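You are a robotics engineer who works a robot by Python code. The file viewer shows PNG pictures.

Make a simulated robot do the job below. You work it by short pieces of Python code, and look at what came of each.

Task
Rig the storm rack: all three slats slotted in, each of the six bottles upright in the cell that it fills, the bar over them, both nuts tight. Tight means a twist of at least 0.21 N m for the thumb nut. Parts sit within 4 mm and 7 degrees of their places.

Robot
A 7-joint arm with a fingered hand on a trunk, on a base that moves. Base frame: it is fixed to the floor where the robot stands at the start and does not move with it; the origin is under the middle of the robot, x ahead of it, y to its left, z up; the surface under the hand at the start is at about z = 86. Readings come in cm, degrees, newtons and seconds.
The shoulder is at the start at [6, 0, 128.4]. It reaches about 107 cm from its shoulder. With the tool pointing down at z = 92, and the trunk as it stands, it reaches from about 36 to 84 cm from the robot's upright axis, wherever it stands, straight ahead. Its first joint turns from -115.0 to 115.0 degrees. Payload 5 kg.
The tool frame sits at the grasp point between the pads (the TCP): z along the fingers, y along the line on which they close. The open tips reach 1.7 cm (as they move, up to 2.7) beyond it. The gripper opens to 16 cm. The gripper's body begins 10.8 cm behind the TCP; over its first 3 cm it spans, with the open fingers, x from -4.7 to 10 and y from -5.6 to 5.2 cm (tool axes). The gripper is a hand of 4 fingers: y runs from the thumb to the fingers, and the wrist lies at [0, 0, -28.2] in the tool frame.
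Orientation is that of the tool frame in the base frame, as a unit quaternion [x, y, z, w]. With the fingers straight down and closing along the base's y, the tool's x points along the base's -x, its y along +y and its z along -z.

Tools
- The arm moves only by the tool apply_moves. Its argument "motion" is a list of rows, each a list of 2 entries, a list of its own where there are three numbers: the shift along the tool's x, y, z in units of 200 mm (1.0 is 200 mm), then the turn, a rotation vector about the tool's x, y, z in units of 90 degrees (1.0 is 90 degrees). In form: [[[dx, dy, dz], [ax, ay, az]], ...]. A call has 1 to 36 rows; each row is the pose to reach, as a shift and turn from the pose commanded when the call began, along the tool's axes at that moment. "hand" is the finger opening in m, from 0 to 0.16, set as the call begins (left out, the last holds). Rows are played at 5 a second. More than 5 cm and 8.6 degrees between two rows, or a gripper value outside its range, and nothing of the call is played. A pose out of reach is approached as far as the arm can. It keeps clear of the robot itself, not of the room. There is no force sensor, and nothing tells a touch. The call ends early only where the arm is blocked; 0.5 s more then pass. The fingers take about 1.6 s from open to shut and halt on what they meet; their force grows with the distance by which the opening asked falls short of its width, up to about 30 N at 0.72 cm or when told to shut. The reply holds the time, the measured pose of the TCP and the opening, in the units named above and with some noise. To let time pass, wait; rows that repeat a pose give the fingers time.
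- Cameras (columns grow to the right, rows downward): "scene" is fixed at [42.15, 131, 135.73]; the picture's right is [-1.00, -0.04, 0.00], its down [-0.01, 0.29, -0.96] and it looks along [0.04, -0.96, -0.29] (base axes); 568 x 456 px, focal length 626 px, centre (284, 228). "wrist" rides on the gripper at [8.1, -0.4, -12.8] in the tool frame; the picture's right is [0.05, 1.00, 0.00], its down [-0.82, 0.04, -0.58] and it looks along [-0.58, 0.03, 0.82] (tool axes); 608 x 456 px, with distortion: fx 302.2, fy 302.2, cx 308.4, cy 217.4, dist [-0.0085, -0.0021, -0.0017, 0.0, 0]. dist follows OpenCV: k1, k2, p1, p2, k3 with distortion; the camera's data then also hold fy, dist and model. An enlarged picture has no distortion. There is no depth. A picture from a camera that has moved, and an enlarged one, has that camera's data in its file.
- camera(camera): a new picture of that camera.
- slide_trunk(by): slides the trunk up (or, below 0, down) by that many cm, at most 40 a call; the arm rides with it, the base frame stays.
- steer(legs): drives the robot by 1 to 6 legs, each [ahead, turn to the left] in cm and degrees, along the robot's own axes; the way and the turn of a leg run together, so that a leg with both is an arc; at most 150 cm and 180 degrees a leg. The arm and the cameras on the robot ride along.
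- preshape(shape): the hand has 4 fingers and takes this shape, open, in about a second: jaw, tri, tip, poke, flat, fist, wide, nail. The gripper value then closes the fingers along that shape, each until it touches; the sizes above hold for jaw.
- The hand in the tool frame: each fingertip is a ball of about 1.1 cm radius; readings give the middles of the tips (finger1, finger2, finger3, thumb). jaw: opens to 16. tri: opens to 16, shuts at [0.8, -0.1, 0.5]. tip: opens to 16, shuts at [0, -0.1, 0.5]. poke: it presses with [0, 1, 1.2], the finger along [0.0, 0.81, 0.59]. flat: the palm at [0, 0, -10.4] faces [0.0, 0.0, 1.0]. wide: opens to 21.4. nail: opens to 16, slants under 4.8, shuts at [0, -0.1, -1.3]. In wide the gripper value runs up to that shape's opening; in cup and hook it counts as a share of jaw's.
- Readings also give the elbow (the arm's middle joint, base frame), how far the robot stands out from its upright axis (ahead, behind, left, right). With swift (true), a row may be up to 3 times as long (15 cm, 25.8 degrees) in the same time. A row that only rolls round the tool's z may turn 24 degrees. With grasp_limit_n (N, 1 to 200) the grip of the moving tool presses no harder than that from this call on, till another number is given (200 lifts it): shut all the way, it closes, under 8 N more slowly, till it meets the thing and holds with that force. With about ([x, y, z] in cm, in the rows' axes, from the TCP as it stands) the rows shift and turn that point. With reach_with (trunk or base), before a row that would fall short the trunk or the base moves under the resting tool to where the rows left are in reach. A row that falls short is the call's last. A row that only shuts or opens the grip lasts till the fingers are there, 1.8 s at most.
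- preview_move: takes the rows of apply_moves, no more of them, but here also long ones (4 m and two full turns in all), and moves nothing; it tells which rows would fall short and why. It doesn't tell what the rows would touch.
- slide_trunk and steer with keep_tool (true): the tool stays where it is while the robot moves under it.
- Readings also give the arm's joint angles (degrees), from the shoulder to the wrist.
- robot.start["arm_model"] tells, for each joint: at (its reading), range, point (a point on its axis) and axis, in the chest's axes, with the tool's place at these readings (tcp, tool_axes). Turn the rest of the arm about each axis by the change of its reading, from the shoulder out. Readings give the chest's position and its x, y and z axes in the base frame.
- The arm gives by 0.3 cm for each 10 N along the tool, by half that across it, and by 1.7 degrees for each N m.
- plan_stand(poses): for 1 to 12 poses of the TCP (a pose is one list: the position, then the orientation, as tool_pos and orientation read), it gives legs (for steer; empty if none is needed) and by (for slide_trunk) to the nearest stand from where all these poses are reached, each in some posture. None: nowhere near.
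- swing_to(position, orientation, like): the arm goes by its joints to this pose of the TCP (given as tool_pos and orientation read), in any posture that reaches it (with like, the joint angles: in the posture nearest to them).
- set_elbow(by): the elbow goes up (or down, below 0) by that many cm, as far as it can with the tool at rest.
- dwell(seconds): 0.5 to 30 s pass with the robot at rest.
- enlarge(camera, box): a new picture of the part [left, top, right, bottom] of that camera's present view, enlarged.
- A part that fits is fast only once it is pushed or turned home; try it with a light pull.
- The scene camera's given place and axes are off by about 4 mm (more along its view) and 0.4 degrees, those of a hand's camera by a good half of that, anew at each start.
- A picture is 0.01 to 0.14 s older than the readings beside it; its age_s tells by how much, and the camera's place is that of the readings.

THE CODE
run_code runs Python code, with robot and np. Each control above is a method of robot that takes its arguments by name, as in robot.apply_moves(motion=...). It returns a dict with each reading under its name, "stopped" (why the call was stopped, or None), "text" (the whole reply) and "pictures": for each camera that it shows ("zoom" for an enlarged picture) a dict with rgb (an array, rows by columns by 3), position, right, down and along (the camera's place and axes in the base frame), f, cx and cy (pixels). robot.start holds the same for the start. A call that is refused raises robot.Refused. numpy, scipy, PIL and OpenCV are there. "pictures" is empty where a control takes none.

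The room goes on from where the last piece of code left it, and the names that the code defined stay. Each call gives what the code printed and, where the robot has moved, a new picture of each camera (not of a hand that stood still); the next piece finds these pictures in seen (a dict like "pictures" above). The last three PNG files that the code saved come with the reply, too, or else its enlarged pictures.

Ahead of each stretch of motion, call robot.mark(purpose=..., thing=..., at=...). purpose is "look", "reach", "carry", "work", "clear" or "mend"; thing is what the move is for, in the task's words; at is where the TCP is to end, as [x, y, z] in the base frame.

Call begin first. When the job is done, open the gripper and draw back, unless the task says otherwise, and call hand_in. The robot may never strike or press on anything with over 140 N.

Request:
begin()

```text
The code runs in /workdir/runs/start0.
time: 0.0
tool_pos: [48.87, -19.52, 119.12]
orientation: [0.0, 1.0, 0.0, 0.0]
width: 16.01
shape: jaw
fingertips: [[3.0, 9.0, 0.71], [-0.08, 9.03, 0.72], [-3.01, 9.05, 0.71], [-0.03, -9.19, 0.44]]
joint angles: [22.8, 12.5, -1.9, 111.1, -17.6, 66.2, -132.9]
elbow: [17.18, -5.02, 165.44]
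trunk travel left (down, up): [-89.3, 9.7]
robot x, y, heading: [0.16, 0.19, 0.0]
stands out: [55.6, 30.2, 34.5, 34.5]
chest position: [0.12, 0.05, 128.79]
chest axes: [[1.0, 0.0, 0.0], [0.0, 1.0, 0.0], [0.0, 0.0, 1.0]]
at 0 s; pictures: scene, wrist
```

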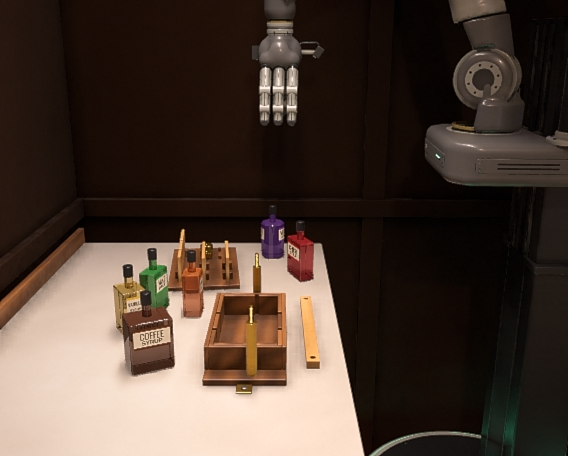

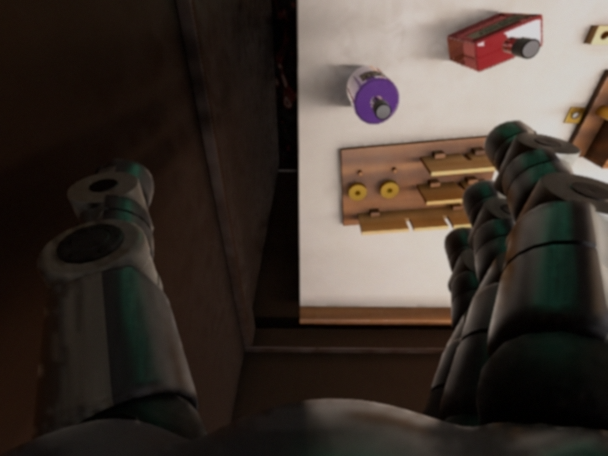

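```python
import pprint
from PIL import Image
s=robot.start
for k,v in s.items():
    if k not in('pictures','text'): print(k, v)
for k,v in s['pictures'].items():
    print(k,{a:b for a,b in v.items() if a!='rgb'})
def save(p,name,scale=1):
    im=Image.fromarray(p['rgb'])
    if scale!=1: im=im.resize((int(im.width*scale),int(im.height*scale)),Image.LANCZOS)
    im.save(name)
Z={}
for n,b in dict(a=[100,190,340,410],b=[155,215,255,300],c=[190,270,330,400]).items():
    r=robot.enlarge(camera='scene',box=b)
    Z[n]=r['pictures']['zoom']
    print(n,Z[n]['rgb'].shape,{a:b for a,b in Z[n].items() if a!='rgb'})
    save(Z[n],f'z_{n}.png')
```

```text
stopped None
time 0.0
tool_pos [48.87, -19.52, 119.12]
orientation [0.0, 1.0, 0.0, 0.0]
width 16.01
shape jaw
fingertips [[3.0, 9.0, 0.71], [-0.08, 9.03, 0.72], [-3.01, 9.05, 0.71], [-0.03, -9.19, 0.44]]
joint angles [22.8, 12.5, -1.9, 111.1, -17.6, 66.2, -132.9]
elbow [17.18, -5.02, 165.44]
trunk travel left (down, up) [-89.3, 9.7]
robot x, y, heading [0.16, 0.19, 0.0]
stands out [55.6, 30.2, 34.5, 34.5]
chest position [0.12, 0.05, 128.79]
chest axes [[1.0, 0.0, 0.0], [0.0, 1.0, 0.0], [0.0, 0.0, 1.0]]
arm_model {'at': [22.79, 12.46, -1.86, 111.07, -17.6, 66.24, -132.95], 'range': [[-112.0, 112.0], [-18.0, 155.0], [-147.0, 147.0], [2.0, 147.0], [-164.0, 164.0], [-164.0, 164.0], [-172.0, 172.0]], 'point': [[6.0, 0.0, -10.39], [5.99, 0.0, -0.39], [8.3, -0.97, 10.94], [17.19, -4.85, 36.53], [28.7, -10.15, 32.88], [48.92, -19.52, 18.12], [48.92, -19.52, 11.12]], 'axis': [[0.0, 0.0, -1.0], [0.3874, 0.9219, 0.0], [0.1988, -0.0836, 0.9765], [0.4164, 0.9091, -0.007], [0.7563, -0.3507, -0.5522], [0.59, 0.6338, -0.5002], [0.0, -0.0001, -1.0]], 'slides': [False, False, False, False, False, False, False], 'tcp': [48.92, -19.53, -10.05],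 'tool_axes': [[-1.0, 0.0, 0.0], [0.0, 1.0, -0.0001], [0.0, -0.0001, -1.0]]}
scene {'position': array([ 42.15, 131.  , 135.73]), 'right': array([-0.9991, -0.0418,  0.    ]), 'down': array([-0.0121,  0.29  , -0.9569]), 'along': array([ 0.04  , -0.9561, -0.2903]), 'f': 626.4, 'cx': 284.0, 'cy': 228.0, 'age_s': 0.027}
wrist {'position': array([ 40.8 , -19.89, 132.14]), 'right': array([-5.020e-02,  9.988e-01, -5.000e-04]), 'down': array([0.8152, 0.0413, 0.5776]), 'along': array([ 0.5769,  0.0285, -0.8163]), 'f': 302.2, 'cx': 308.4, 'cy': 217.4, 'fy': 302.2, 'dist': array([-0.0085, -0.0021, -0.0017,  0.    ,  0.    ]), 'model': 'radial', 'age_s': 0.053}
a (456, 568, 3) {'position': array([ 42.15, 131.  , 135.73]), 'right': array([-0.9991, -0.0418,  0.    ]), 'down': array([-0.0121,  0.29  , -0.9569]), 'along': array([ 0.04  , -0.9561, -0.2903]), 'f': 1298.4, 'cx': 416.7, 'cy': 78.8, 'age_s': 0.027}
b (456, 568, 3) {'position': array([ 42.15, 131.  , 135.73]), 'right': array([-0.9991, -0.0418,  0.    ]), 'down': array([-0.0121,  0.29  , -0.9569]), 'along': array([ 0.04  , -0.9561, -0.2903]), 'f': 3360.6, 'cx': 707.8, 'cy': 69.7, 'age_s': 0.027}
c (456, 568, 3) {'position': array([ 42.15, 131.  , 135.73]), 'right': array([-0.9991, -0.0418,  0.    ]), 'down': array([-0.0121,  0.29  , -0.9569]), 'along': array([ 0.04  , -0.9561, -0.2903]), 'f': 2197.3, 'cx': 368.2, 'cy': -147.3, 'age_s': 0.027}
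at 0 s; pictures: z_a.png, z_b.png, z_c.png
```

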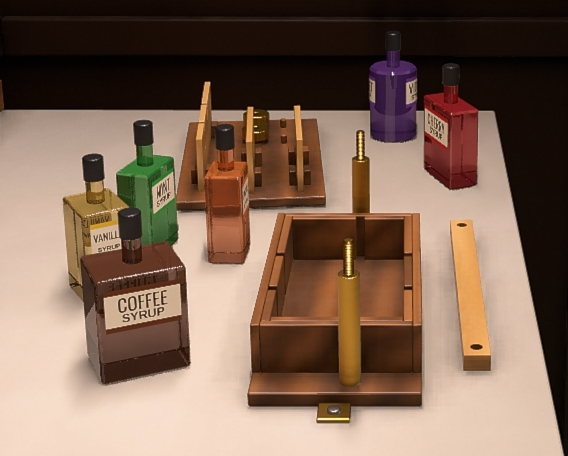

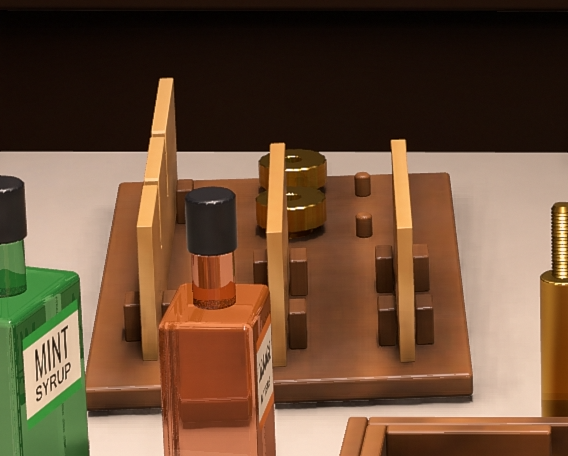

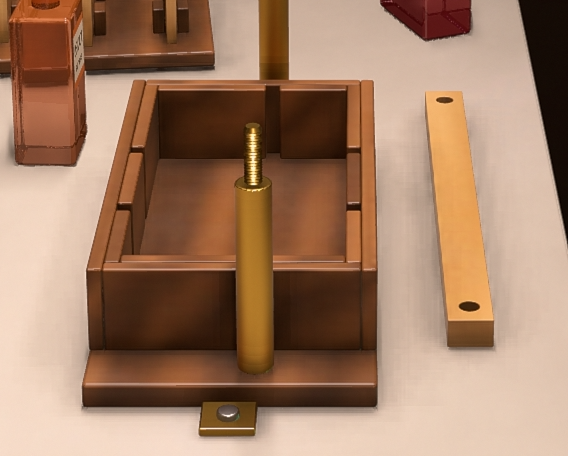

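```python
for n,(c,b) in dict(d=('wrist',[320,110,520,260]),e=('wrist',[420,0,608,180]),f=('wrist',[310,0,570,150])).items():
    r=robot.enlarge(camera=c,box=b)
    Z[n]=r['pictures']['zoom']
    print(n,Z[n]['rgb'].shape,{a:b for a,b in Z[n].items() if a!='rgb'})
    save(Z[n],f'z_{n}.png',1.5)
```

```text
d (454, 608, 3) {'position': array([ 40.8 , -19.89, 132.14]), 'right': array([-5.020e-02,  9.988e-01, -5.000e-04]), 'down': array([0.8152, 0.0413, 0.5776]), 'along': array([ 0.5769,  0.0285, -0.8163]), 'f': 911.3, 'cx': -34.3, 'cy': 324.3, 'age_s': 0.053}
e (454, 608, 3) {'position': array([ 40.8 , -19.89, 132.14]), 'right': array([-5.020e-02,  9.988e-01, -5.000e-04]), 'down': array([0.8152, 0.0413, 0.5776]), 'along': array([ 0.5769,  0.0285, -0.8163]), 'f': 751.2, 'cx': -211.6, 'cy': 546.8, 'age_s': 0.053}
f (454, 608, 3) {'position': array([ 40.8 , -19.89, 132.14]), 'right': array([-5.020e-02,  9.988e-01, -5.000e-04]), 'down': array([0.8152, 0.0413, 0.5776]), 'along': array([ 0.5769,  0.0285, -0.8163]), 'f': 698.1, 'cx': -3.7, 'cy': 558.1, 'age_s': 0.053}
at 0 s; pictures: z_d.png, z_e.png, z_f.png
```

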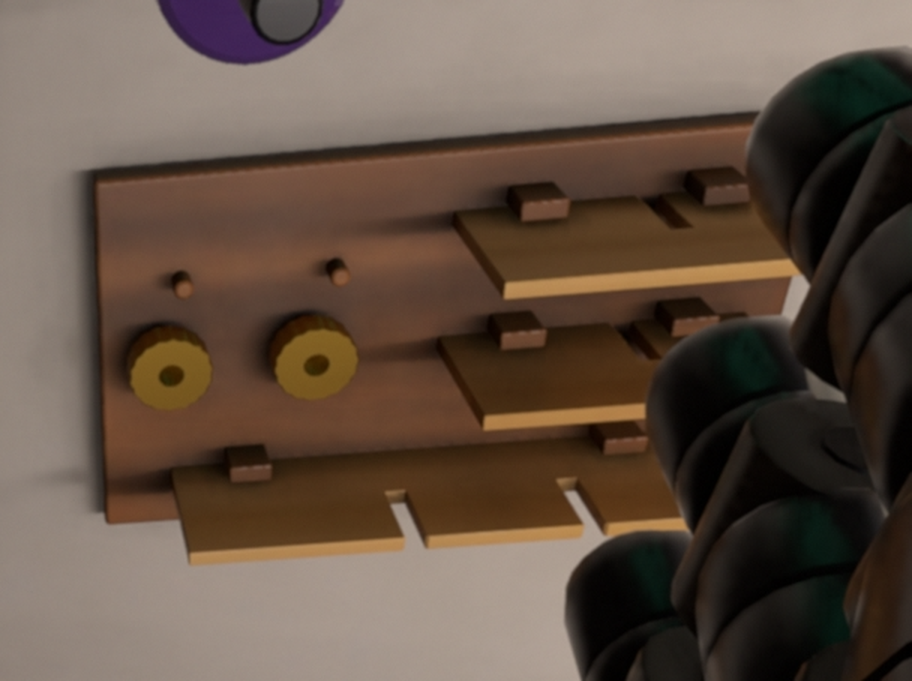

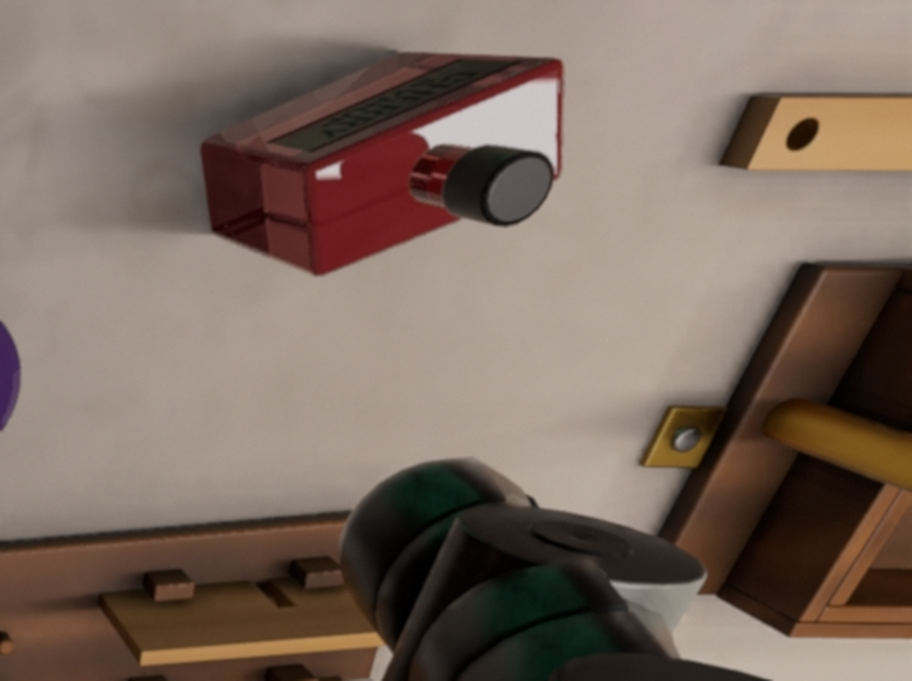

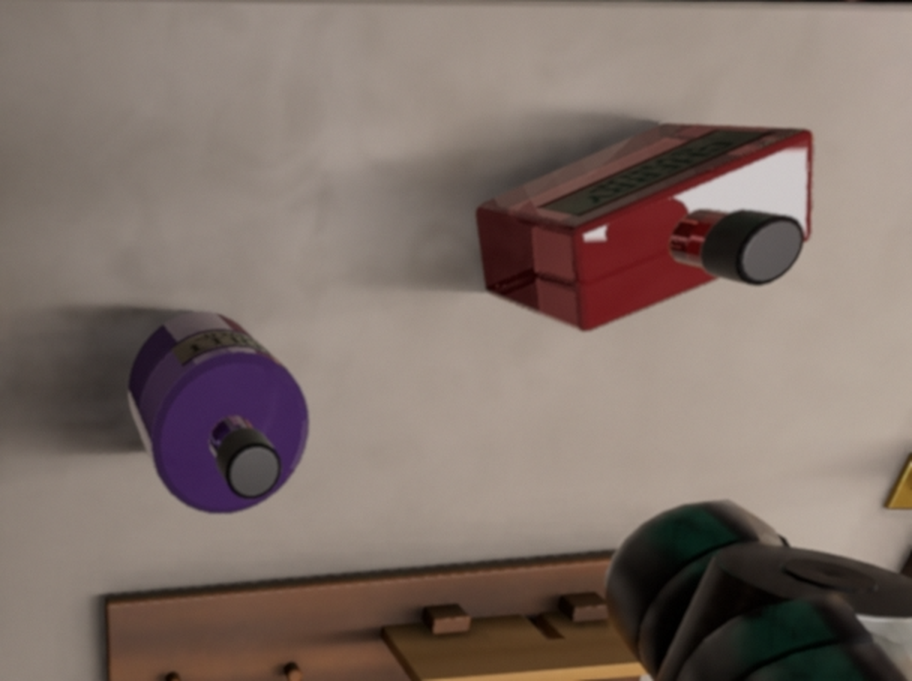

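```python
import cv2
from scipy.spatial.transform import Rotation as Rot
np.set_printoptions(precision=2,suppress=True,linewidth=160)
def ray(c,u,v):
    fy=c.get('fy',c['f'])
    if 'dist' in c:
        K=np.array([[c['f'],0,c['cx']],[0,fy,c['cy']],[0,0,1.]])
        x,y=cv2.undistortPoints(np.array([[[u,v]]],float),K,np.array(c['dist'],float))[0,0]
    else:
        x=(u-c['cx'])/c['f'];y=(v-c['cy'])/fy
    d=np.array(c['along'])+x*np.array(c['right'])+y*np.array(c['down'])
    return np.array(c['position'],float),d/np.linalg.norm(d)
def onz(c,u,v,z):
    o,d=ray(c,u,v); return o+d*(z-o[2])/d[2]
def proj(c,P):
    P=np.atleast_2d(np.array(P,float))-np.array(c['position'])
    x=P@np.array(c['right']);y=P@np.array(c['down']);z=P@np.array(c['along'])
    x=x/z;y=y/z
    if 'dist' in c:
        k1,k2,p1,p2,k3=c['dist'];r2=x*x+y*y;g=1+k1*r2+k2*r2*r2
        x,y=x*g+2*p1*x*y+p2*(r2+2*x*x),y*g+p1*(r2+2*y*y)+2*p2*x*y
    return np.stack([c['f']*x+c['cx'],c.get('fy',c['f'])*y+c['cy']],1)
def tri(*obs):
    A=np.zeros((3,3));b=np.zeros(3);R=[]
    for c,u,v in obs:
        o,d=ray(c,u,v);M=np.eye(3)-np.outer(d,d);A+=M;b+=M@o;R.append((o,M))
    p=np.linalg.solve(A,b)
    return p,[round(float(np.linalg.norm(M@(p-o))),2) for o,M in R]
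k=1.5
print('violet cap',tri((Z['a'],393.5,32),(Z['f'],253/k,468/k)))
print('cherry cap',tri((Z['a'],451.5,65),(Z['f'],771/k,248/k)))
print('bar hole',tri((Z['c'],444.5,100),(Z['e'],802/k,134/k)))
print('nut near',tri((Z['b'],291,192),(Z['d'],316/k,365/k)))
print('nut far',tri((Z['b'],292,155),(Z['d'],171/k,376/k)))
print('stand far corner',tri((Z['b'],448,173),(Z['d'],96/k,183/k)))
print('stand far corner2',tri((Z['b'],119,183),(Z['d'],108/k,522/k)))
print('long slat far top',tri((Z['b'],166,78),(Z['d'],191/k,557/k)))
print('cross1 far top',tri((Z['b'],398,140),(Z['d'],504/k,290/k)))
print('cross2 far top',tri((Z['b'],277,143),(Z['d'],484/k,422/k)))
for n,b in dict(g=[105,240,215,380],h=[240,195,330,290],i=[200,280,300,360]).items():
    r=robot.enlarge(camera='scene',box=b)
    Z[n]=r['pictures']['zoom']
    save(Z[n],f'z_{n}.png',1.5)
```

```text
violet cap (array([ 50.41, -11.15,  97.99]), [0.33, 0.33])
cherry cap (array([43.58,  2.32, 98.17]), [0.36, 0.36])
bar hole (array([42.3 , 18.36, 87.25]), [0.33, 0.33])
nut near (array([65.66, -5.14, 88.57]), [0.18, 0.18])
nut far (array([ 66.45, -10.38,  88.5 ]), [0.19, 0.19])
stand far corner (array([ 59.86, -13.76,  86.61]), [0.22, 0.22])
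stand far corner2 (array([ 74.61, -11.58,  86.65]), [0.16, 0.16])
long slat far top (array([71.81, -9.36, 92.35]), [0.12, 0.12])
cross1 far top (array([60.39, -0.93, 92.39]), [0.16, 0.16])
cross2 far top (array([65.36, -0.2 , 92.44]), [0.12, 0.12])
at 0 s; pictures: z_g.png, z_h.png, z_i.png
```

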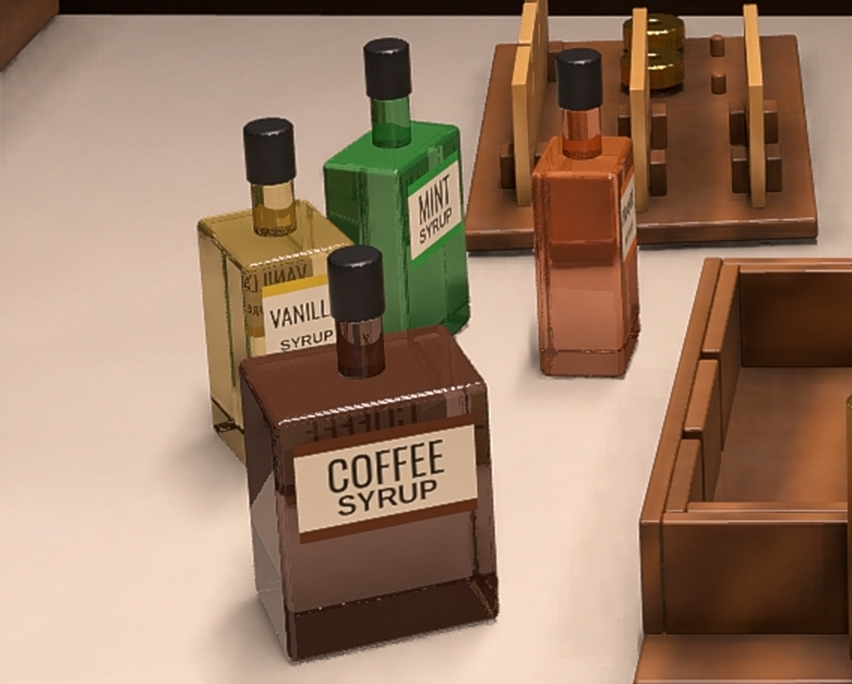

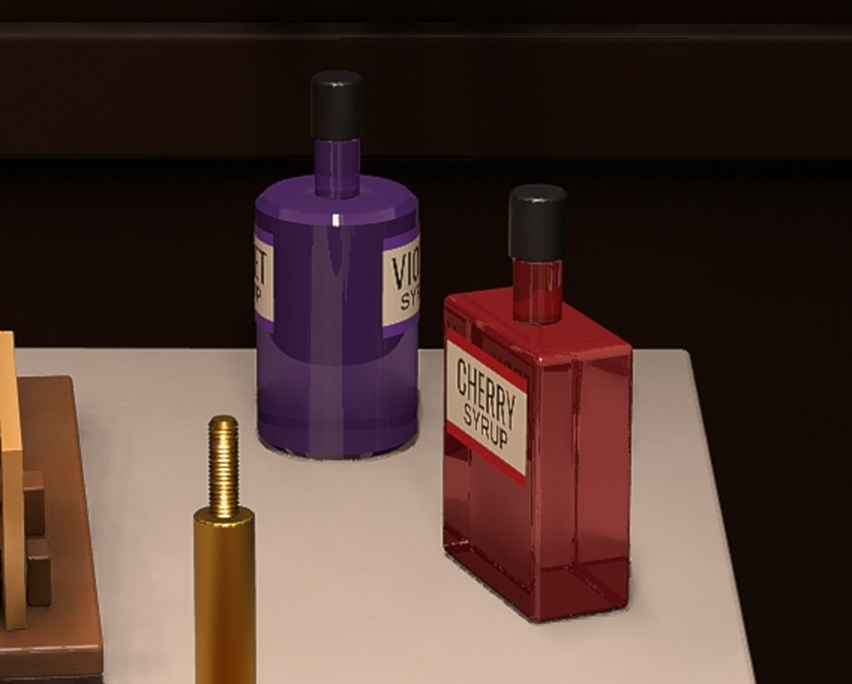

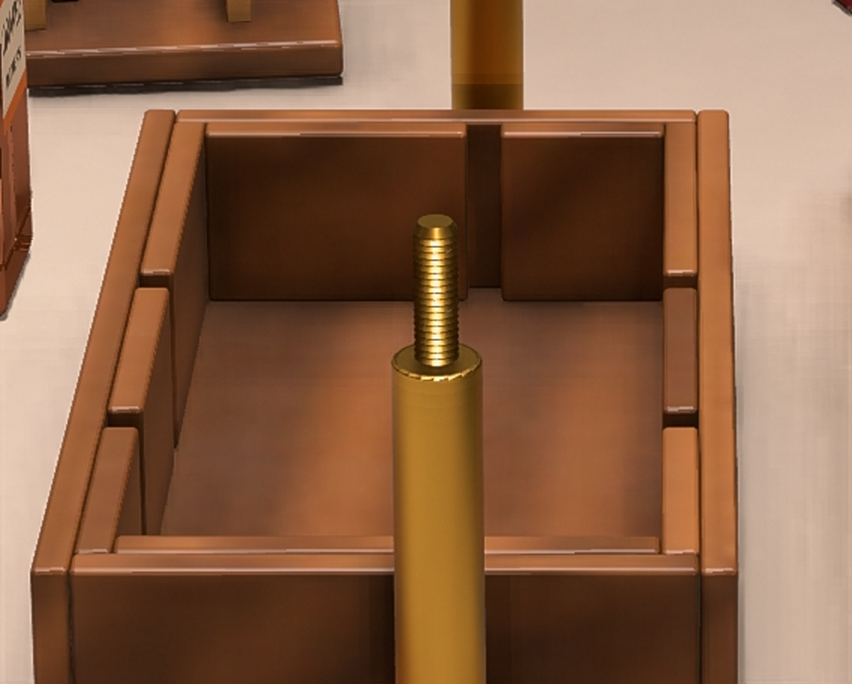

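```python
zt=85.8
c=Z['c']
print('base near bottom',onz(c,83,407,zt),onz(c,377,405,zt))
def vert(c,u,v,P):
    # height of the point seen at (u,v) vertically above P
    o,d=ray(c,u,v);t=((P[:2]-o[:2])@d[:2])/(d[:2]@d[:2]);return o+t*d
P=onz(c,377,405,zt);print('base top',vert(c,377,386,P));zb=vert(c,377,386,P)[2]
P=onz(c,376,351,zb);print('wall foot',P,onz(c,90,351,zb));zw=vert(c,376,267,P)[2];print('wall top',zw)
i=Z['i'];k=1.5
for n,(u,v) in dict(farL=(145,111),farR=(728,111),nearL=(32,572),nearR=(738,572),inFL=(207,135),inFR=(664,135),inNL=(115,537),inNR=(661,537),gL=(467,135),gR=(501,135),
  gl1a=(171,275),gl1b=(168,288),gl2a=(140,410),gl2b=(137,427),gr1a=(664,275),gr1b=(664,288),gr2a=(664,411),gr2b=(664,427)).items():
    print(n,onz(i,u/k,v/k,zw))
P=onz(c,255,367,zb);print('post near',P,vert(c,254,184,P),vert(c,253,126,P))
print('bar',[onz(c,u,v,zt) for u,v in[(448,347),(494,346)]]);P=onz(c,494,346,zt);print(vert(c,494,320,P));zbar=vert(c,494,320,P)[2]
print('holes',onz(c,469,306,zbar),onz(c,444.5,100,zbar),'far',onz(c,426,92,zbar),onz(c,463,91,zbar))
g=Z['g']
P=onz(g,290/k,661/k,zt);print('coffee',P,onz(g,498/k,620/k,zt),onz(g,257/k,594/k,zt),vert(g,278/k,424/k,P))
zs=vert(g,278/k,424/k,P)[2]
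for n,pts in dict(coffee=[(278,424),(489,386),(449,324),(239,362)],van=[(198,222),(243,266),(355,240),(308,200)],mint=[(325,163),(401,175),(461,124)],orange=[(533,175),(622,176),(632,138)]).items():
    print(n,[onz(g,u/k,v/k,zs) for u,v in pts])
for n,(u,v) in dict(coffee=(355,254),van=(269,125),mint=(387,45),orange=(579,55)).items():
    print(n,onz(g,u/k,v/k,98.1))
```

```text
base near bottom [57.8  48.59 85.8 ] [45.25 47.91 85.8 ]
base top [45.25 47.91 86.72]
wall foot [45.41 44.97 86.72] [57.97 45.49 86.72]
wall top 90.81099875618608
farL [58.94 24.7  90.81]
farR [46.35 24.17 90.81]
nearL [57.91 45.78 90.81]
nearR [45.34 45.25 90.81]
inFL [57.43 25.95 90.81]
inFR [47.67 25.55 90.81]
inNL [56.64 44.38 90.81]
inNR [46.78 43.97 90.81]
gL [51.87 25.72 90.81]
gR [51.15 25.69 90.81]
gl1a [57.2  33.1  90.81]
gl1b [57.17 33.72 90.81]
gl2a [56.94 39.21 90.81]
gl2b [56.89 39.94 90.81]
gr1a [47.3  32.68 90.81]
gr1b [47.27 33.3  90.81]
gr2a [46.99 38.84 90.81]
gr2b [46.95 39.52 90.81]
post near [50.6  46.55 86.72] [50.51 46.54 95.41] [50.51 46.54 98.07]
bar [array([42.25, 42.87, 85.8 ]), array([40.18, 42.69, 85.8 ])]
[40.2  42.69 87.11]
holes [41.32 41.45 87.11] [42.63 18.   87.11] far [43.68 16.92 87.11] [41.6  16.69 87.11]
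coffee [69.22 45.95 85.8 ] [63.17 43.11 85.8 ] [71.48 41.75 85.8 ] [69.02 45.89 94.01]
coffee [array([69.02, 45.89, 94.01]), array([63.09, 42.9 , 94.01]), array([65.43, 38.19, 94.01]), array([71.54, 41.45, 94.01])]
van [array([76.48, 29.68, 94.01]), array([73.69, 33.61, 94.01]), array([70.4 , 31.11, 94.01]), array([73.09, 27.4 , 94.01])]
mint [array([73.46, 23.63, 94.01]), array([70.28, 24.75, 94.01]), array([69.25, 19.19, 94.01])]
orange [array([65.34, 24.54, 94.01]), array([61.98, 24.5 , 94.01]), array([62.28, 20.46, 94.01])]
coffee [67.34 42.05 98.1 ]
van [73.35 30.54 98.1 ]
mint [71.31 21.68 98.1 ]
orange [63.79 22.54 98.1 ]
at 0 s; pictures: none, as the robot has not moved
```

```python
for _ in range(4):
    r=robot.camera(camera='wrist')
    print({k:v for k,v in r.items() if k not in('pictures','text')}, r['pictures']['wrist']['position'])
r=robot.enlarge(camera='scene',box=[210,0,350,140]);save(r['pictures']['zoom'],'hand.png',1.5)
d=Z['d'];k=1.5
for n,pts in dict(long=[(191,557),(403,544),(427,541),(582,532),(606,529)],c1=[(504,290),(794,267)],c2=[(484,422)]).items():
    print(n,[onz(d,u/k,v/k,92.4) for u,v in pts])
print([onz(d,u/k,v/k,86.65) for u,v in [(453,213),(640,198),(663,197),(438,339),(612,325),(634,323),(171,468)]])
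b=Z['b']
print([onz(b,u,v,86.65) for u,v in [(142,360),(157,360),(271,365),(286,365),(400,361),(414,361)]])
```

```text
{'stopped': None, 'taken': ''} [ 40.8  -19.89 132.14]
{'stopped': None, 'taken': ''} [ 40.8  -19.89 132.14]
{'stopped': None, 'taken': ''} [ 40.8  -19.89 132.14]
{'stopped': None, 'taken': ''} [ 40.8  -19.89 132.14]
long [array([71.62, -9.39, 92.4 ]), array([70.63, -1.71, 92.4 ]), array([70.44, -0.87, 92.4 ]), array([69.75,  4.67, 92.4 ]), array([69.57,  5.5 , 92.4 ])]
c1 [array([60.21, -0.96, 92.4 ]), array([58.94,  8.06, 92.4 ])]
c2 [array([65.24, -0.21, 92.4 ])]
[array([60.09, -0.91, 86.65]), array([59.2 ,  5.56, 86.65]), array([59.12,  6.36, 86.65]), array([65.18, -0.13, 86.65]), array([64.26,  6.25, 86.65]), array([64.13,  7.05, 86.65]), array([71.58, -9.38, 86.65])]
[array([69.41,  9.4 , 86.65]), array([68.83,  9.38, 86.65]), array([64.28,  9.71, 86.65]), array([63.69,  9.69, 86.65]), array([59.3 ,  9.09, 86.65]), array([58.76,  9.06, 86.65])]
at 0 s; pictures: hand.png
```

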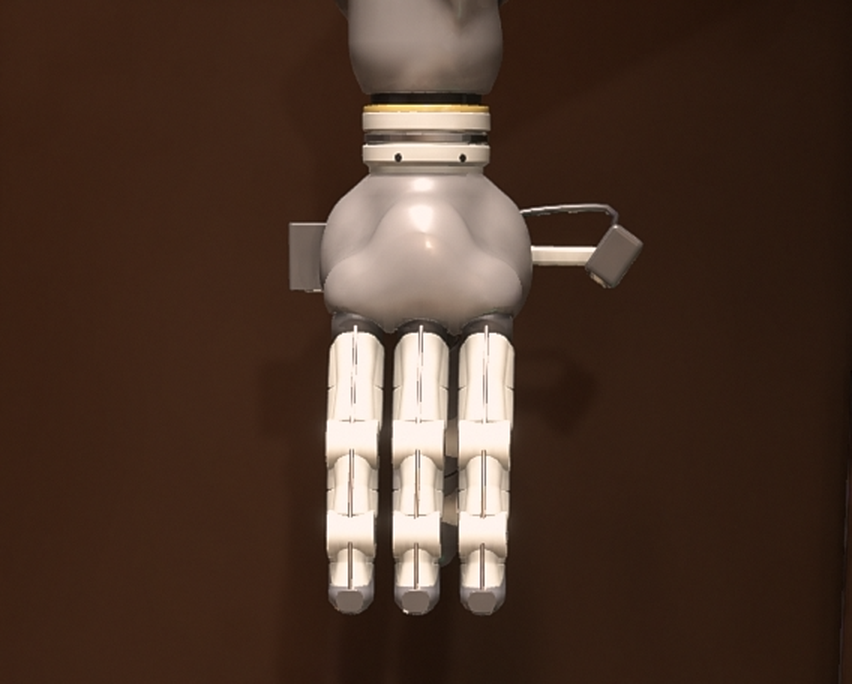

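```python
from scipy.spatial.transform import Slerp
R0=Rot.from_quat([0,1,0,0])
def RY(psi): return Rot.from_euler('z',psi,degrees=True)*R0
def yaw_of(R):
    y=R.apply([0,1,0]); return np.degrees(np.arctan2(-y[0],y[1]))
class S: pass
S.p=np.array([48.9,-19.5,119.2]);S.R=R0;S.last=s;S.log=[]
def mkpath(wps,step=4.0,astep=7.5,blend=4.0,ease=True,endstep=None,start=None):
    # wps: list of (pos,Rot); polyline with rounded corners, timed by step per row
    p0,r0=start if start else (S.p,S.R)
    P=[np.array(p0,float)]+[np.array(w[0],float) for w in wps];Rs=[r0]+[w[1] for w in wps]
    L=[max(np.linalg.norm(P[i+1]-P[i]),np.degrees((Rs[i].inv()*Rs[i+1]).magnitude())*step/astep,1e-6) for i in range(len(wps))]
    T=np.concatenate([[0],np.cumsum(L)]);sl=Slerp(T,Rot.concatenate(Rs));P=np.array(P)
    def lin(t): return np.array([np.interp(t,T,P[:,j]) for j in range(3)])
    ts=np.linspace(0,T[-1],600);pts=[];rs=[]
    for t in ts:
        p=lin(t);r=sl(min(t,T[-1]))
        for i in range(1,len(P)-1):
            b=min(blend,L[i-1]/2,L[i]/2)
            if abs(t-T[i])<b:
                u=(t-T[i]+b)/(2*b);p=(1-u)**2*lin(T[i]-b)+2*u*(1-u)*P[i]+u*u*lin(T[i]+b)
        pts.append(p);rs.append(r)
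    pts=np.array(pts);rs=Rot.concatenate(rs)
    ds=np.maximum(np.linalg.norm(np.diff(pts,axis=0),axis=1),np.degrees((rs[:-1].inv()*rs[1:]).magnitude())*step/astep)
    sarc=np.concatenate([[0],np.cumsum(ds)]);tot=sarc[-1]
    if ease:
        e=endstep or step*0.3;a=step*0.45
        v=np.minimum(step,np.minimum(np.sqrt((step*0.35)**2+2*a*sarc),np.sqrt(e**2+2*a*0.6*(tot-sarc))))
    else: v=np.full(len(sarc),step)
    tau=np.concatenate([[0],np.cumsum(ds/(0.5*(v[1:]+v[:-1])))])
    n=max(1,int(np.ceil(tau[-1]-1e-6)))
    out=[]
    for j in range(1,n+1):
        t=np.interp(tau[-1]*j/n,tau,ts)
        out.append((np.array([np.interp(t,ts,pts[:,q]) for q in range(3)]),sl(min(t,T[-1]))))
    return out
def rows_of(path):
    return [[list(map(float,S.R.inv().apply(p-S.p)/20)),list(map(float,(S.R.inv()*r).as_rotvec()/(np.pi/2)))] for p,r in path]
def report(r,tag=''):
    S.last=r
    Rm=Rot.from_quat(r['orientation']);e=np.degrees((Rm*S.R.inv()).as_rotvec())
    S.log.append((tag,S.p.copy(),S.R,r['tool_pos'],r['orientation']))
    print(tag,'t',r['time'],'stop',r['stopped'],'pos',r['tool_pos'],'err',np.array(r['tool_pos'])-S.p,'rot err',e,'yaw %.1f'%yaw_of(Rm),'w',r['width'],'\n   J',r['joint angles'],'tips',r['fingertips'])
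def play(path,tag='',**kw):
    if kw.get('hand') is not None: kw['hand']=kw['hand']/100
    else: kw.pop('hand',None)
    while path:
        part,path=path[:36],path[36:]
        r=robot.apply_moves(motion=rows_of(part),**kw)
        S.p,S.R=part[-1][0].copy(),part[-1][1]
        report(r,tag)
        if r['stopped']: print(r['text']);break
    return r
def go(wps,tag='',hand=None,limit=None,**kw):
    extra={} if limit is None else dict(grasp_limit_n=limit)
    return play(mkpath(wps,**kw),tag,hand=hand,**extra)
def grip(w,tag='grip',limit=None,n=1):
    extra={} if limit is None else dict(grasp_limit_n=limit)
    return play([(S.p.copy(),S.R)]*n,tag,hand=w,**extra)
def prev(wps):
    r=robot.preview_move(motion=rows_of([(np.array(p,float),R) for p,R in wps]));print(r['text'])
PIC={}
def snap(name,cam='wrist',box=None,scale=1.5,show=True):
    if box is None: p=robot.camera(camera=cam)['pictures'][cam]
    else: p=robot.enlarge(camera=cam,box=[int(x) for x in box])['pictures']['zoom']
    p=dict(p);p['cam']=cam;p['cmd']=(S.p.copy(),S.R);p['meas']=(np.array(S.last['tool_pos']),Rot.from_quat(S.last['orientation']));PIC[name]=p
    if show: save(p,name+'.png',scale)
    return p
for n in Z:
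    Z[n]=dict(Z[n]);Z[n]['cam']='wrist' if n in 'def' else 'scene';Z[n]['cmd']=(S.p.copy(),S.R);PIC[n]=Z[n]
snap('w0',show=False);snap('s0','scene',show=False)
tgt=[70.3,0.0,103]
prev([(tgt,RY(-81.8)),([70.3,0,91.5],RY(-81.8)),([70.3,0,107],RY(-81.8)),([51,35,107],RY(-87.2)),([51,35,91.5],RY(-87.2))])
robot.mark(purpose='reach',thing='long slat',at=[70.3,0,91.7])
r=go([([68,-2,109],RY(-76)),(tgt,RY(-81.8))],'above long',hand=3.5)
print(r['text'])
snap('w1',show=False)
```

```text
every row is in reach
fingertips at the last pose, as now bent (base frame): [[59.9, 38.4, 90.6], [60.0, 35.4, 90.6], [60.2, 32.4, 90.6], [41.8, 34.5, 90.9]]
above long t 4.0 stop None pos [70.3, 0.09, 103.03] err [0.   0.09 0.03] rot err [-0.24 -0.1   0.24] yaw -81.6 w 3.54 
   J [-6.6, 47.3, -10.0, 81.4, -7.3, 60.9, -30.6] tips [[2.96, 2.8, 0.56], [0.01, 2.76, 0.64], [-3.05, 2.74, 0.6], [0.06, -2.97, 0.41]]
time: 4.0
tool_pos: [70.3, 0.09, 103.03]
orientation: [0.653, 0.757, -0.001, 0.002]
width: 3.54
shape: jaw
fingertips: [[2.96, 2.8, 0.56], [0.01, 2.76, 0.64], [-3.05, 2.74, 0.6], [0.06, -2.97, 0.41]]
joint angles: [-6.6, 47.3, -10.0, 81.4, -7.3, 60.9, -30.6]
elbow: [37.14, 2.84, 151.48]
joints allow a turn about the tool's z of: [270.0, -170.0]
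trunk travel left (down, up): [-89.3, 9.7]
robot x, y, heading: [0.16, 0.19, 0.0]
stands out: [78.4, 30.2, 34.5, 34.5]
chest position: [0.13, 0.06, 128.79]
chest axes: [[1.0, 0.0, -0.0001], [0.0, 1.0, -0.0001], [0.0001, 0.0001, 1.0]]
at 4 s; pictures: scene, wrist
```

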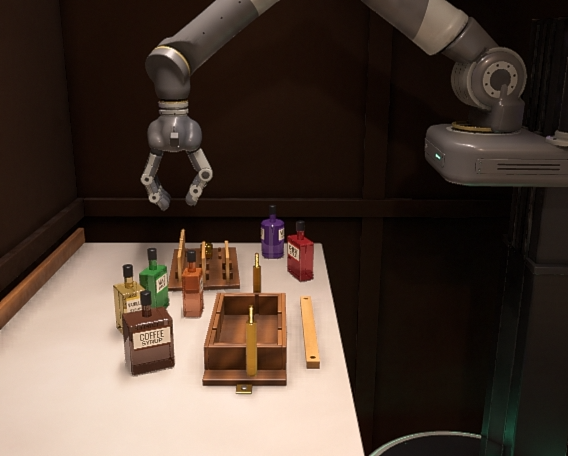

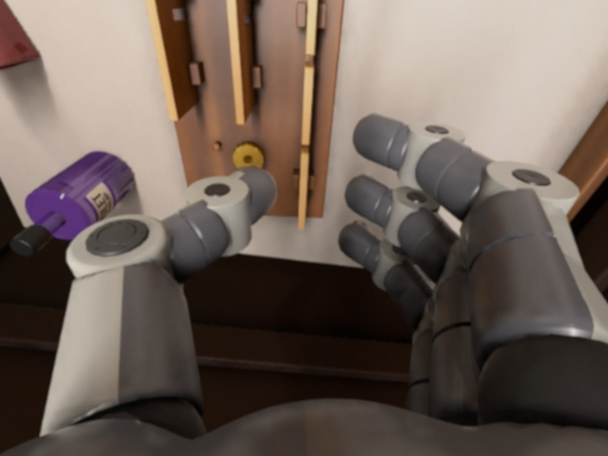

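```python
snap('w1a',box=[130,0,390,240],scale=2)
snap('s1a','scene',box=[125,120,245,300],scale=2)
snap('w1b',box=[0,0,300,260],scale=2)
```

```text
at 4 s; pictures: w1a.png, s1a.png, w1b.png
```

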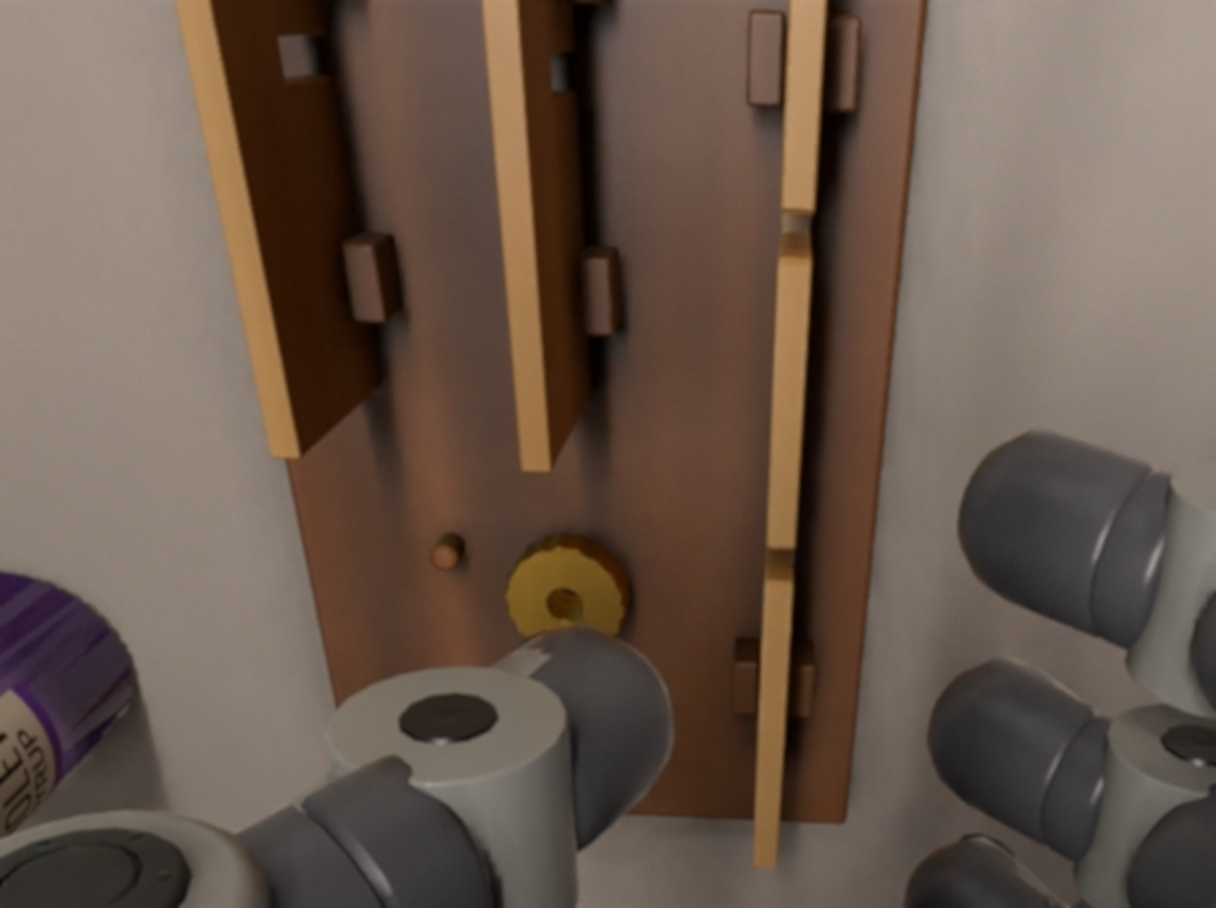

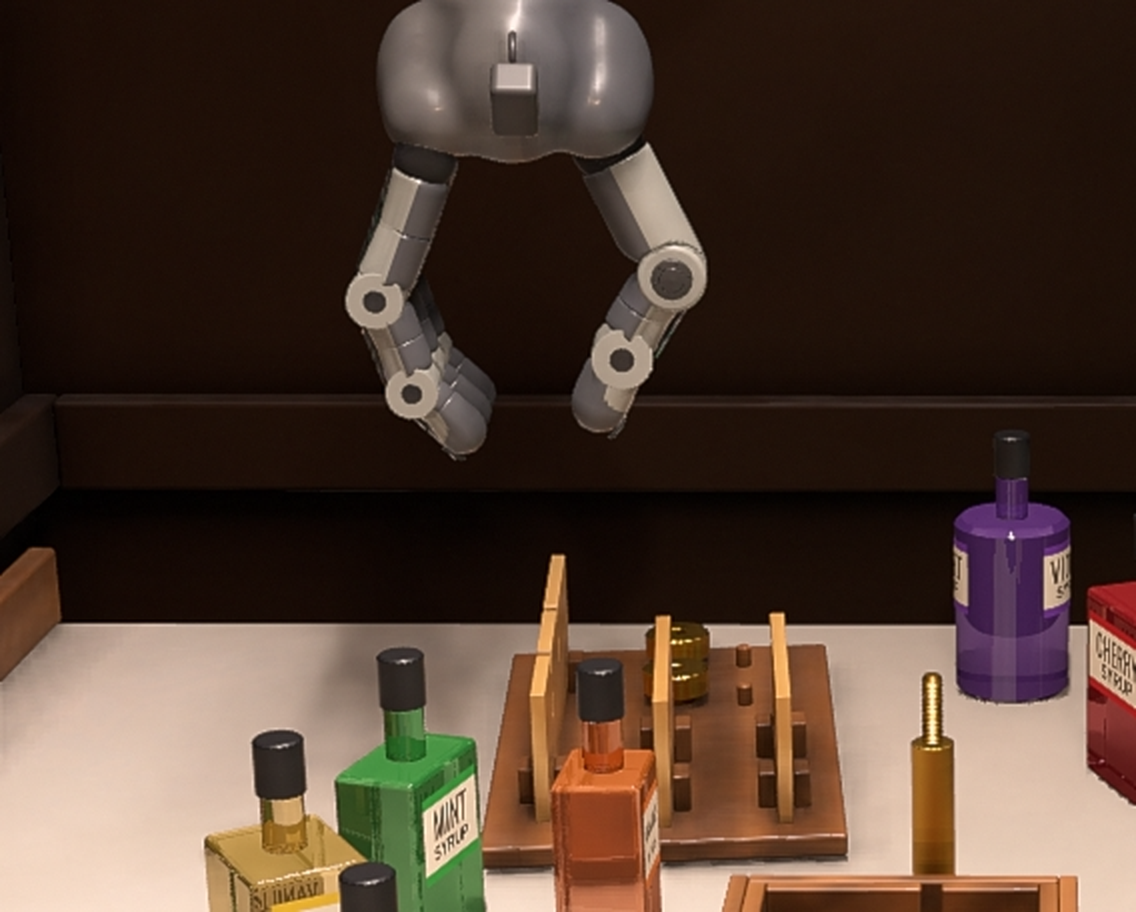

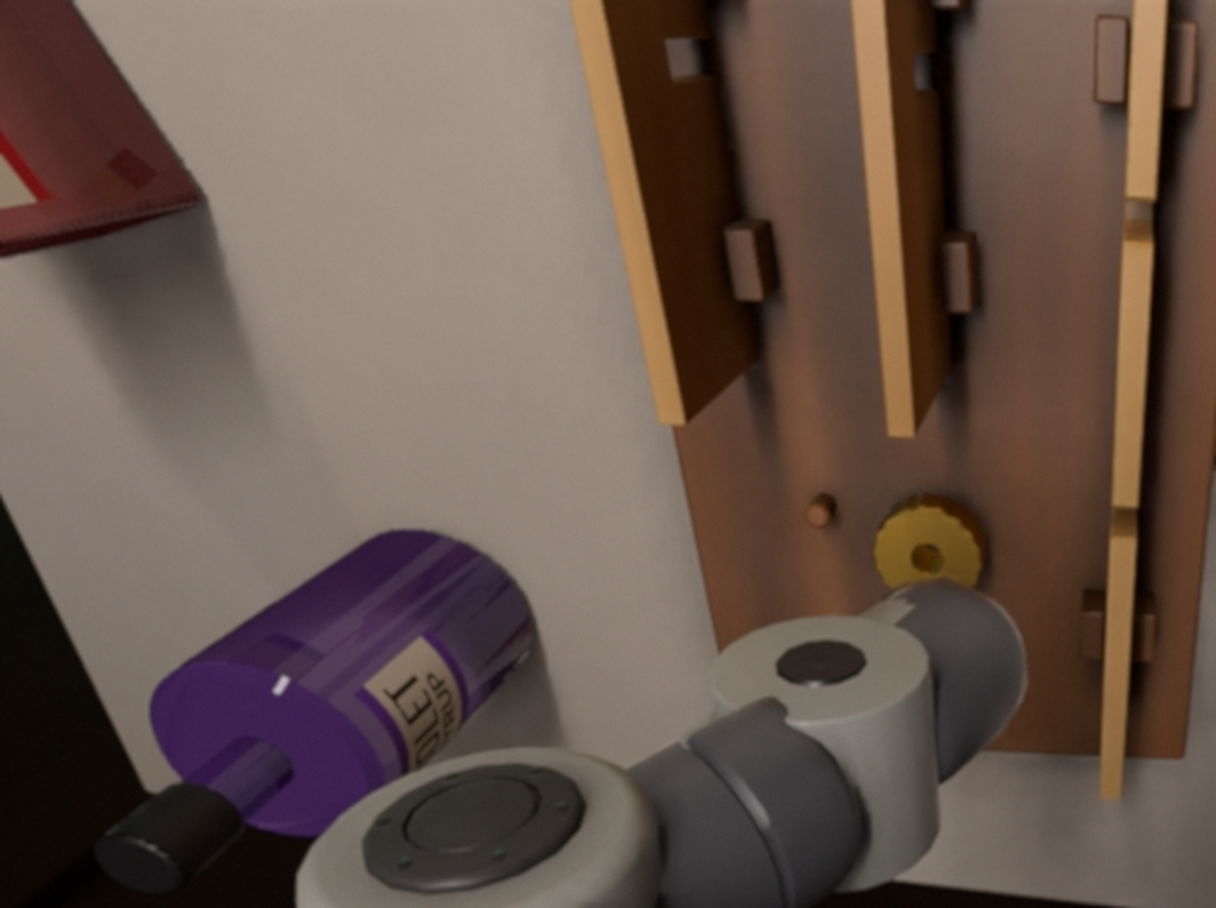

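```python
from scipy.optimize import least_squares
from PIL import ImageDraw
def camR(c): 
    M=np.stack([c['right'],c['down'],c['along']],1);return Rot.from_matrix(M)
for n in ['w0','w1']:
    c=PIC[n]
    for kk in ['cmd','meas']:
        p,R=c[kk];print(n,kk,R.inv().apply(c['position']-p),(R.inv()*camR(c)).as_rotvec(degrees=True))
OBS=[]
def ob(pic,k,**pts):
    for n,(u,v) in pts.items():
        OBS[:]=[o for o in OBS if not(o[0]==pic and o[1]==n)]
        OBS.append((pic,n,u/k,v/k))
ob('d',1.5,Lfar=(191,557),c1far=(504,290),c2far=(484,422),nutA=(316,365),nutB=(171,376),peg1=(339,274),peg2=(182,287),st1=(96,183),st2=(108,522),Ln1f=(403,544),Ln1n=(427,541),Ln2f=(582,532),Ln2n=(606,529))
ob('w1a',2,Lfar=(765,867),c1far=(285,458),c2far=(536,470),nutA=(565,603),peg1=(446,555),st2=(846,822),Ln1n=(782,548),Ln1f=(778,581),Ln2n=(798,210),Ln2f=(795,262))
ob('b',1,Lfar=(166,78),c1far=(398,140),c2far=(277,143),nutA=(291,192),nutB=(292,155),peg1=(364,216),peg2=(362,175),st1=(448,173),st2=(119,183))
ob('a',1,vcap=(393.5,32),chcap=(451.5,65));ob('f',1.5,vcap=(253,468),chcap=(771,248));ob('w1b',2,vcap=(140,866))
ob('c',1,holeF=(444.5,100));ob('e',1.5,holeF=(802,134),chcap=(520,186))
CAL=dict(wrist=np.zeros(6),scene=np.zeros(6));STOP={}
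def stopkey(c): return tuple(np.round(c['position'],2))
def cc(c,cal=None,stop=None):
    if isinstance(c,str): c=PIC[c]
    cal=cal or CAL;stop=STOP if stop is None else stop
    x=cal[c['cam']];R=camR(c);p=np.array(c['position'])+R.apply(x[:3]);R=R*Rot.from_rotvec(x[3:],degrees=True)
    if c['cam']=='wrist' and stopkey(c) in stop:
        y=stop[stopkey(c)];p=p+y[:3];R=Rot.from_rotvec(y[3:],degrees=True)*R
    M=R.as_matrix();o=dict(c);o.update(position=p,right=M[:,0],down=M[:,1],along=M[:,2]);return o
PT={}
def ba(sp=0.04,sr=0.06,verbose=True,extra=None):
    names=sorted({o[1] for o in OBS if len({stopkey(PIC[q[0]]) for q in OBS if q[1]==o[1]})>1})
    obs=[o for o in OBS if o[1] in names]
    keys=sorted({stopkey(PIC[o[0]]) for o in obs if PIC[o[0]]['cam']=='wrist'})
    P0=[tri(*[(cc(o[0]),o[2],o[3]) for o in obs if o[1]==n])[0] for n in names]
    pics=sorted({o[0] for o in obs});by={p:[o for o in obs if o[0]==p] for p in pics}
    def un(x):
        cal=dict(wrist=x[:6],scene=x[6:12]);st={k:x[12+6*i:18+6*i] for i,k in enumerate(keys)}
        P=dict(zip(names,x[12+6*len(keys):].reshape(-1,3)));return cal,st,P
    def res(x,det=False):
        cal,st,P=un(x);out=[];D=[]
        for p in pics:
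            c=cc(p,cal,st);e=proj(c,[P[o[1]] for o in by[p]])-np.array([o[2:] for o in by[p]])
            sg=max(0.8,c['f']/(1000 if c['cam']=='wrist' else 2200));out.append((e/sg).ravel());D+=[(p,o[1],ee/sg) for o,ee in zip(by[p],e)]
        out+=[x[:3]/0.22,x[3:6]/0.25,x[6:9]/np.array([.4,.4,.7]),x[9:12]/0.4]
        for k in keys: out+=[st[k][:3]/sp,st[k][3:]/sr]
        if extra: out.append(extra(P,cal))
        return D if det else np.concatenate(out)
    x0=np.concatenate([CAL['wrist'],CAL['scene'],np.zeros(6*len(keys)),np.ravel(P0)])
    sol=least_squares(res,x0,loss='soft_l1',f_scale=2);cal,st,P=un(sol.x)
    CAL.update(cal);STOP.clear();STOP.update(st);PT.update(P)
    sd=np.sqrt(np.diag(np.linalg.inv(sol.jac.T@sol.jac)))
    print('cost',sol.cost,'n',len(obs),'\nwrist',cal['wrist'],sd[:6],'\nscene',cal['scene'],sd[6:12])
    if verbose:
        for k in keys: print(' stop',k,st[k])
        for n,q in zip(names,sd[12+6*len(keys):].reshape(-1,3)): print(' ',n,P[n],q)
    print('big',[(a,b,e.round(1)) for a,b,e in res(sol.x,True) if np.abs(e).max()>2.5])
ba()
def overlay(name,segs=(),pts=(),circ=(),scale=2,out=None,crop=None):
    c=cc(name);im=Image.fromarray(c['rgb']);im=im.resize((int(im.width*scale),int(im.height*scale)),Image.LANCZOS);d=ImageDraw.Draw(im)
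    for a,b in segs:
        q=proj(c,np.linspace(a,b,8))*scale;d.line([tuple(x) for x in q],fill=(0,255,255),width=1)
    for p in pts:
        u,v=proj(c,p)[0]*scale;d.line([u-5,v,u+5,v],fill=(0,255,0));d.line([u,v-5,u,v+5],fill=(0,255,0))
    for p,rad in circ:
        w=np.array(p)-c['position'];D=np.linalg.norm(w);w/=D;a=np.cross(w,[0.3,0.5,0.8]);a/=np.linalg.norm(a);b=np.cross(w,a)
        t=np.linspace(0,2*np.pi,40)[:,None];q=proj(c,p+rad/np.sqrt(1-(rad/D)**2)*(np.cos(t)*a+np.sin(t)*b))*scale;d.line([tuple(x) for x in q],fill=(255,0,255))
    if crop: im=im.crop(crop)
    im.save(out or name+'_o.png')
tips=S.p+S.R.apply(S.last['fingertips'])
overlay('w1',circ=[(t,1.1) for t in tips]);overlay('s1a',circ=[(t,1.1) for t in tips])
```

```text
w0 cmd [  8.1   -0.39 -12.94] [-28.11 -26.78  84.12]
w0 meas [  8.07  -0.37 -13.02] [-28.11 -26.78  84.12]
w1 cmd [  8.12  -0.39 -12.81] [-28.4  -26.77  83.87]
w1 meas [  7.98  -0.35 -12.82] [-28.12 -26.69  84.13]
cost 9.124933403630004 n 40 
wrist [-0.08  0.08  0.15 -0.16 -0.11 -0.1 ] [0.12 0.17 0.21 0.19 0.15 0.18] 
scene [ 0.04 -0.19 -0.52  0.12  0.18  0.19] [0.34 0.37 0.6  0.17 0.13 0.24]
 stop (np.float64(40.8), np.float64(-19.89), np.float64(132.14)) [ 0.    0.   -0.   -0.   -0.    0.03]
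 stop (np.float64(68.76), np.float64(7.98), np.float64(115.81)) [-0.   -0.    0.   -0.01  0.   -0.03]
  Lfar [71.48 -9.7  92.95] [0.08 0.09 0.29]
  Ln1f [70.38 -2.08 92.93] [0.09 0.11 0.29]
  Ln1n [70.29 -1.3  92.95] [0.09 0.11 0.29]
  Ln2f [69.49  4.11 93.04] [0.1  0.12 0.3 ]
  Ln2n [69.37  4.94 92.99] [0.1  0.12 0.3 ]
  c1far [60.16 -1.41 92.92] [0.1  0.11 0.27]
  c2far [65.11 -0.66 92.94] [0.09 0.11 0.27]
  chcap [43.42  1.86 98.54] [0.13 0.17 0.26]
  holeF [42.23 17.87 87.45] [0.16 0.22 0.26]
  nutA [65.44 -5.44 89.03] [0.09 0.1  0.29]
  nutB [ 66.18 -10.68  89.06] [0.1 0.1 0.3]
  peg1 [62.24 -5.13 88.13] [0.1  0.11 0.29]
  peg2 [ 63.03 -10.63  88.16] [0.1 0.1 0.3]
  st1 [ 59.64 -14.01  87.19] [0.1 0.1 0.3]
  st2 [ 74.31 -11.87  87.25] [0.09 0.09 0.31]
  vcap [ 50.19 -11.48  98.52] [0.11 0.11 0.26]
big []
at 4 s; pictures: w1_o.png, s1a_o.png
```

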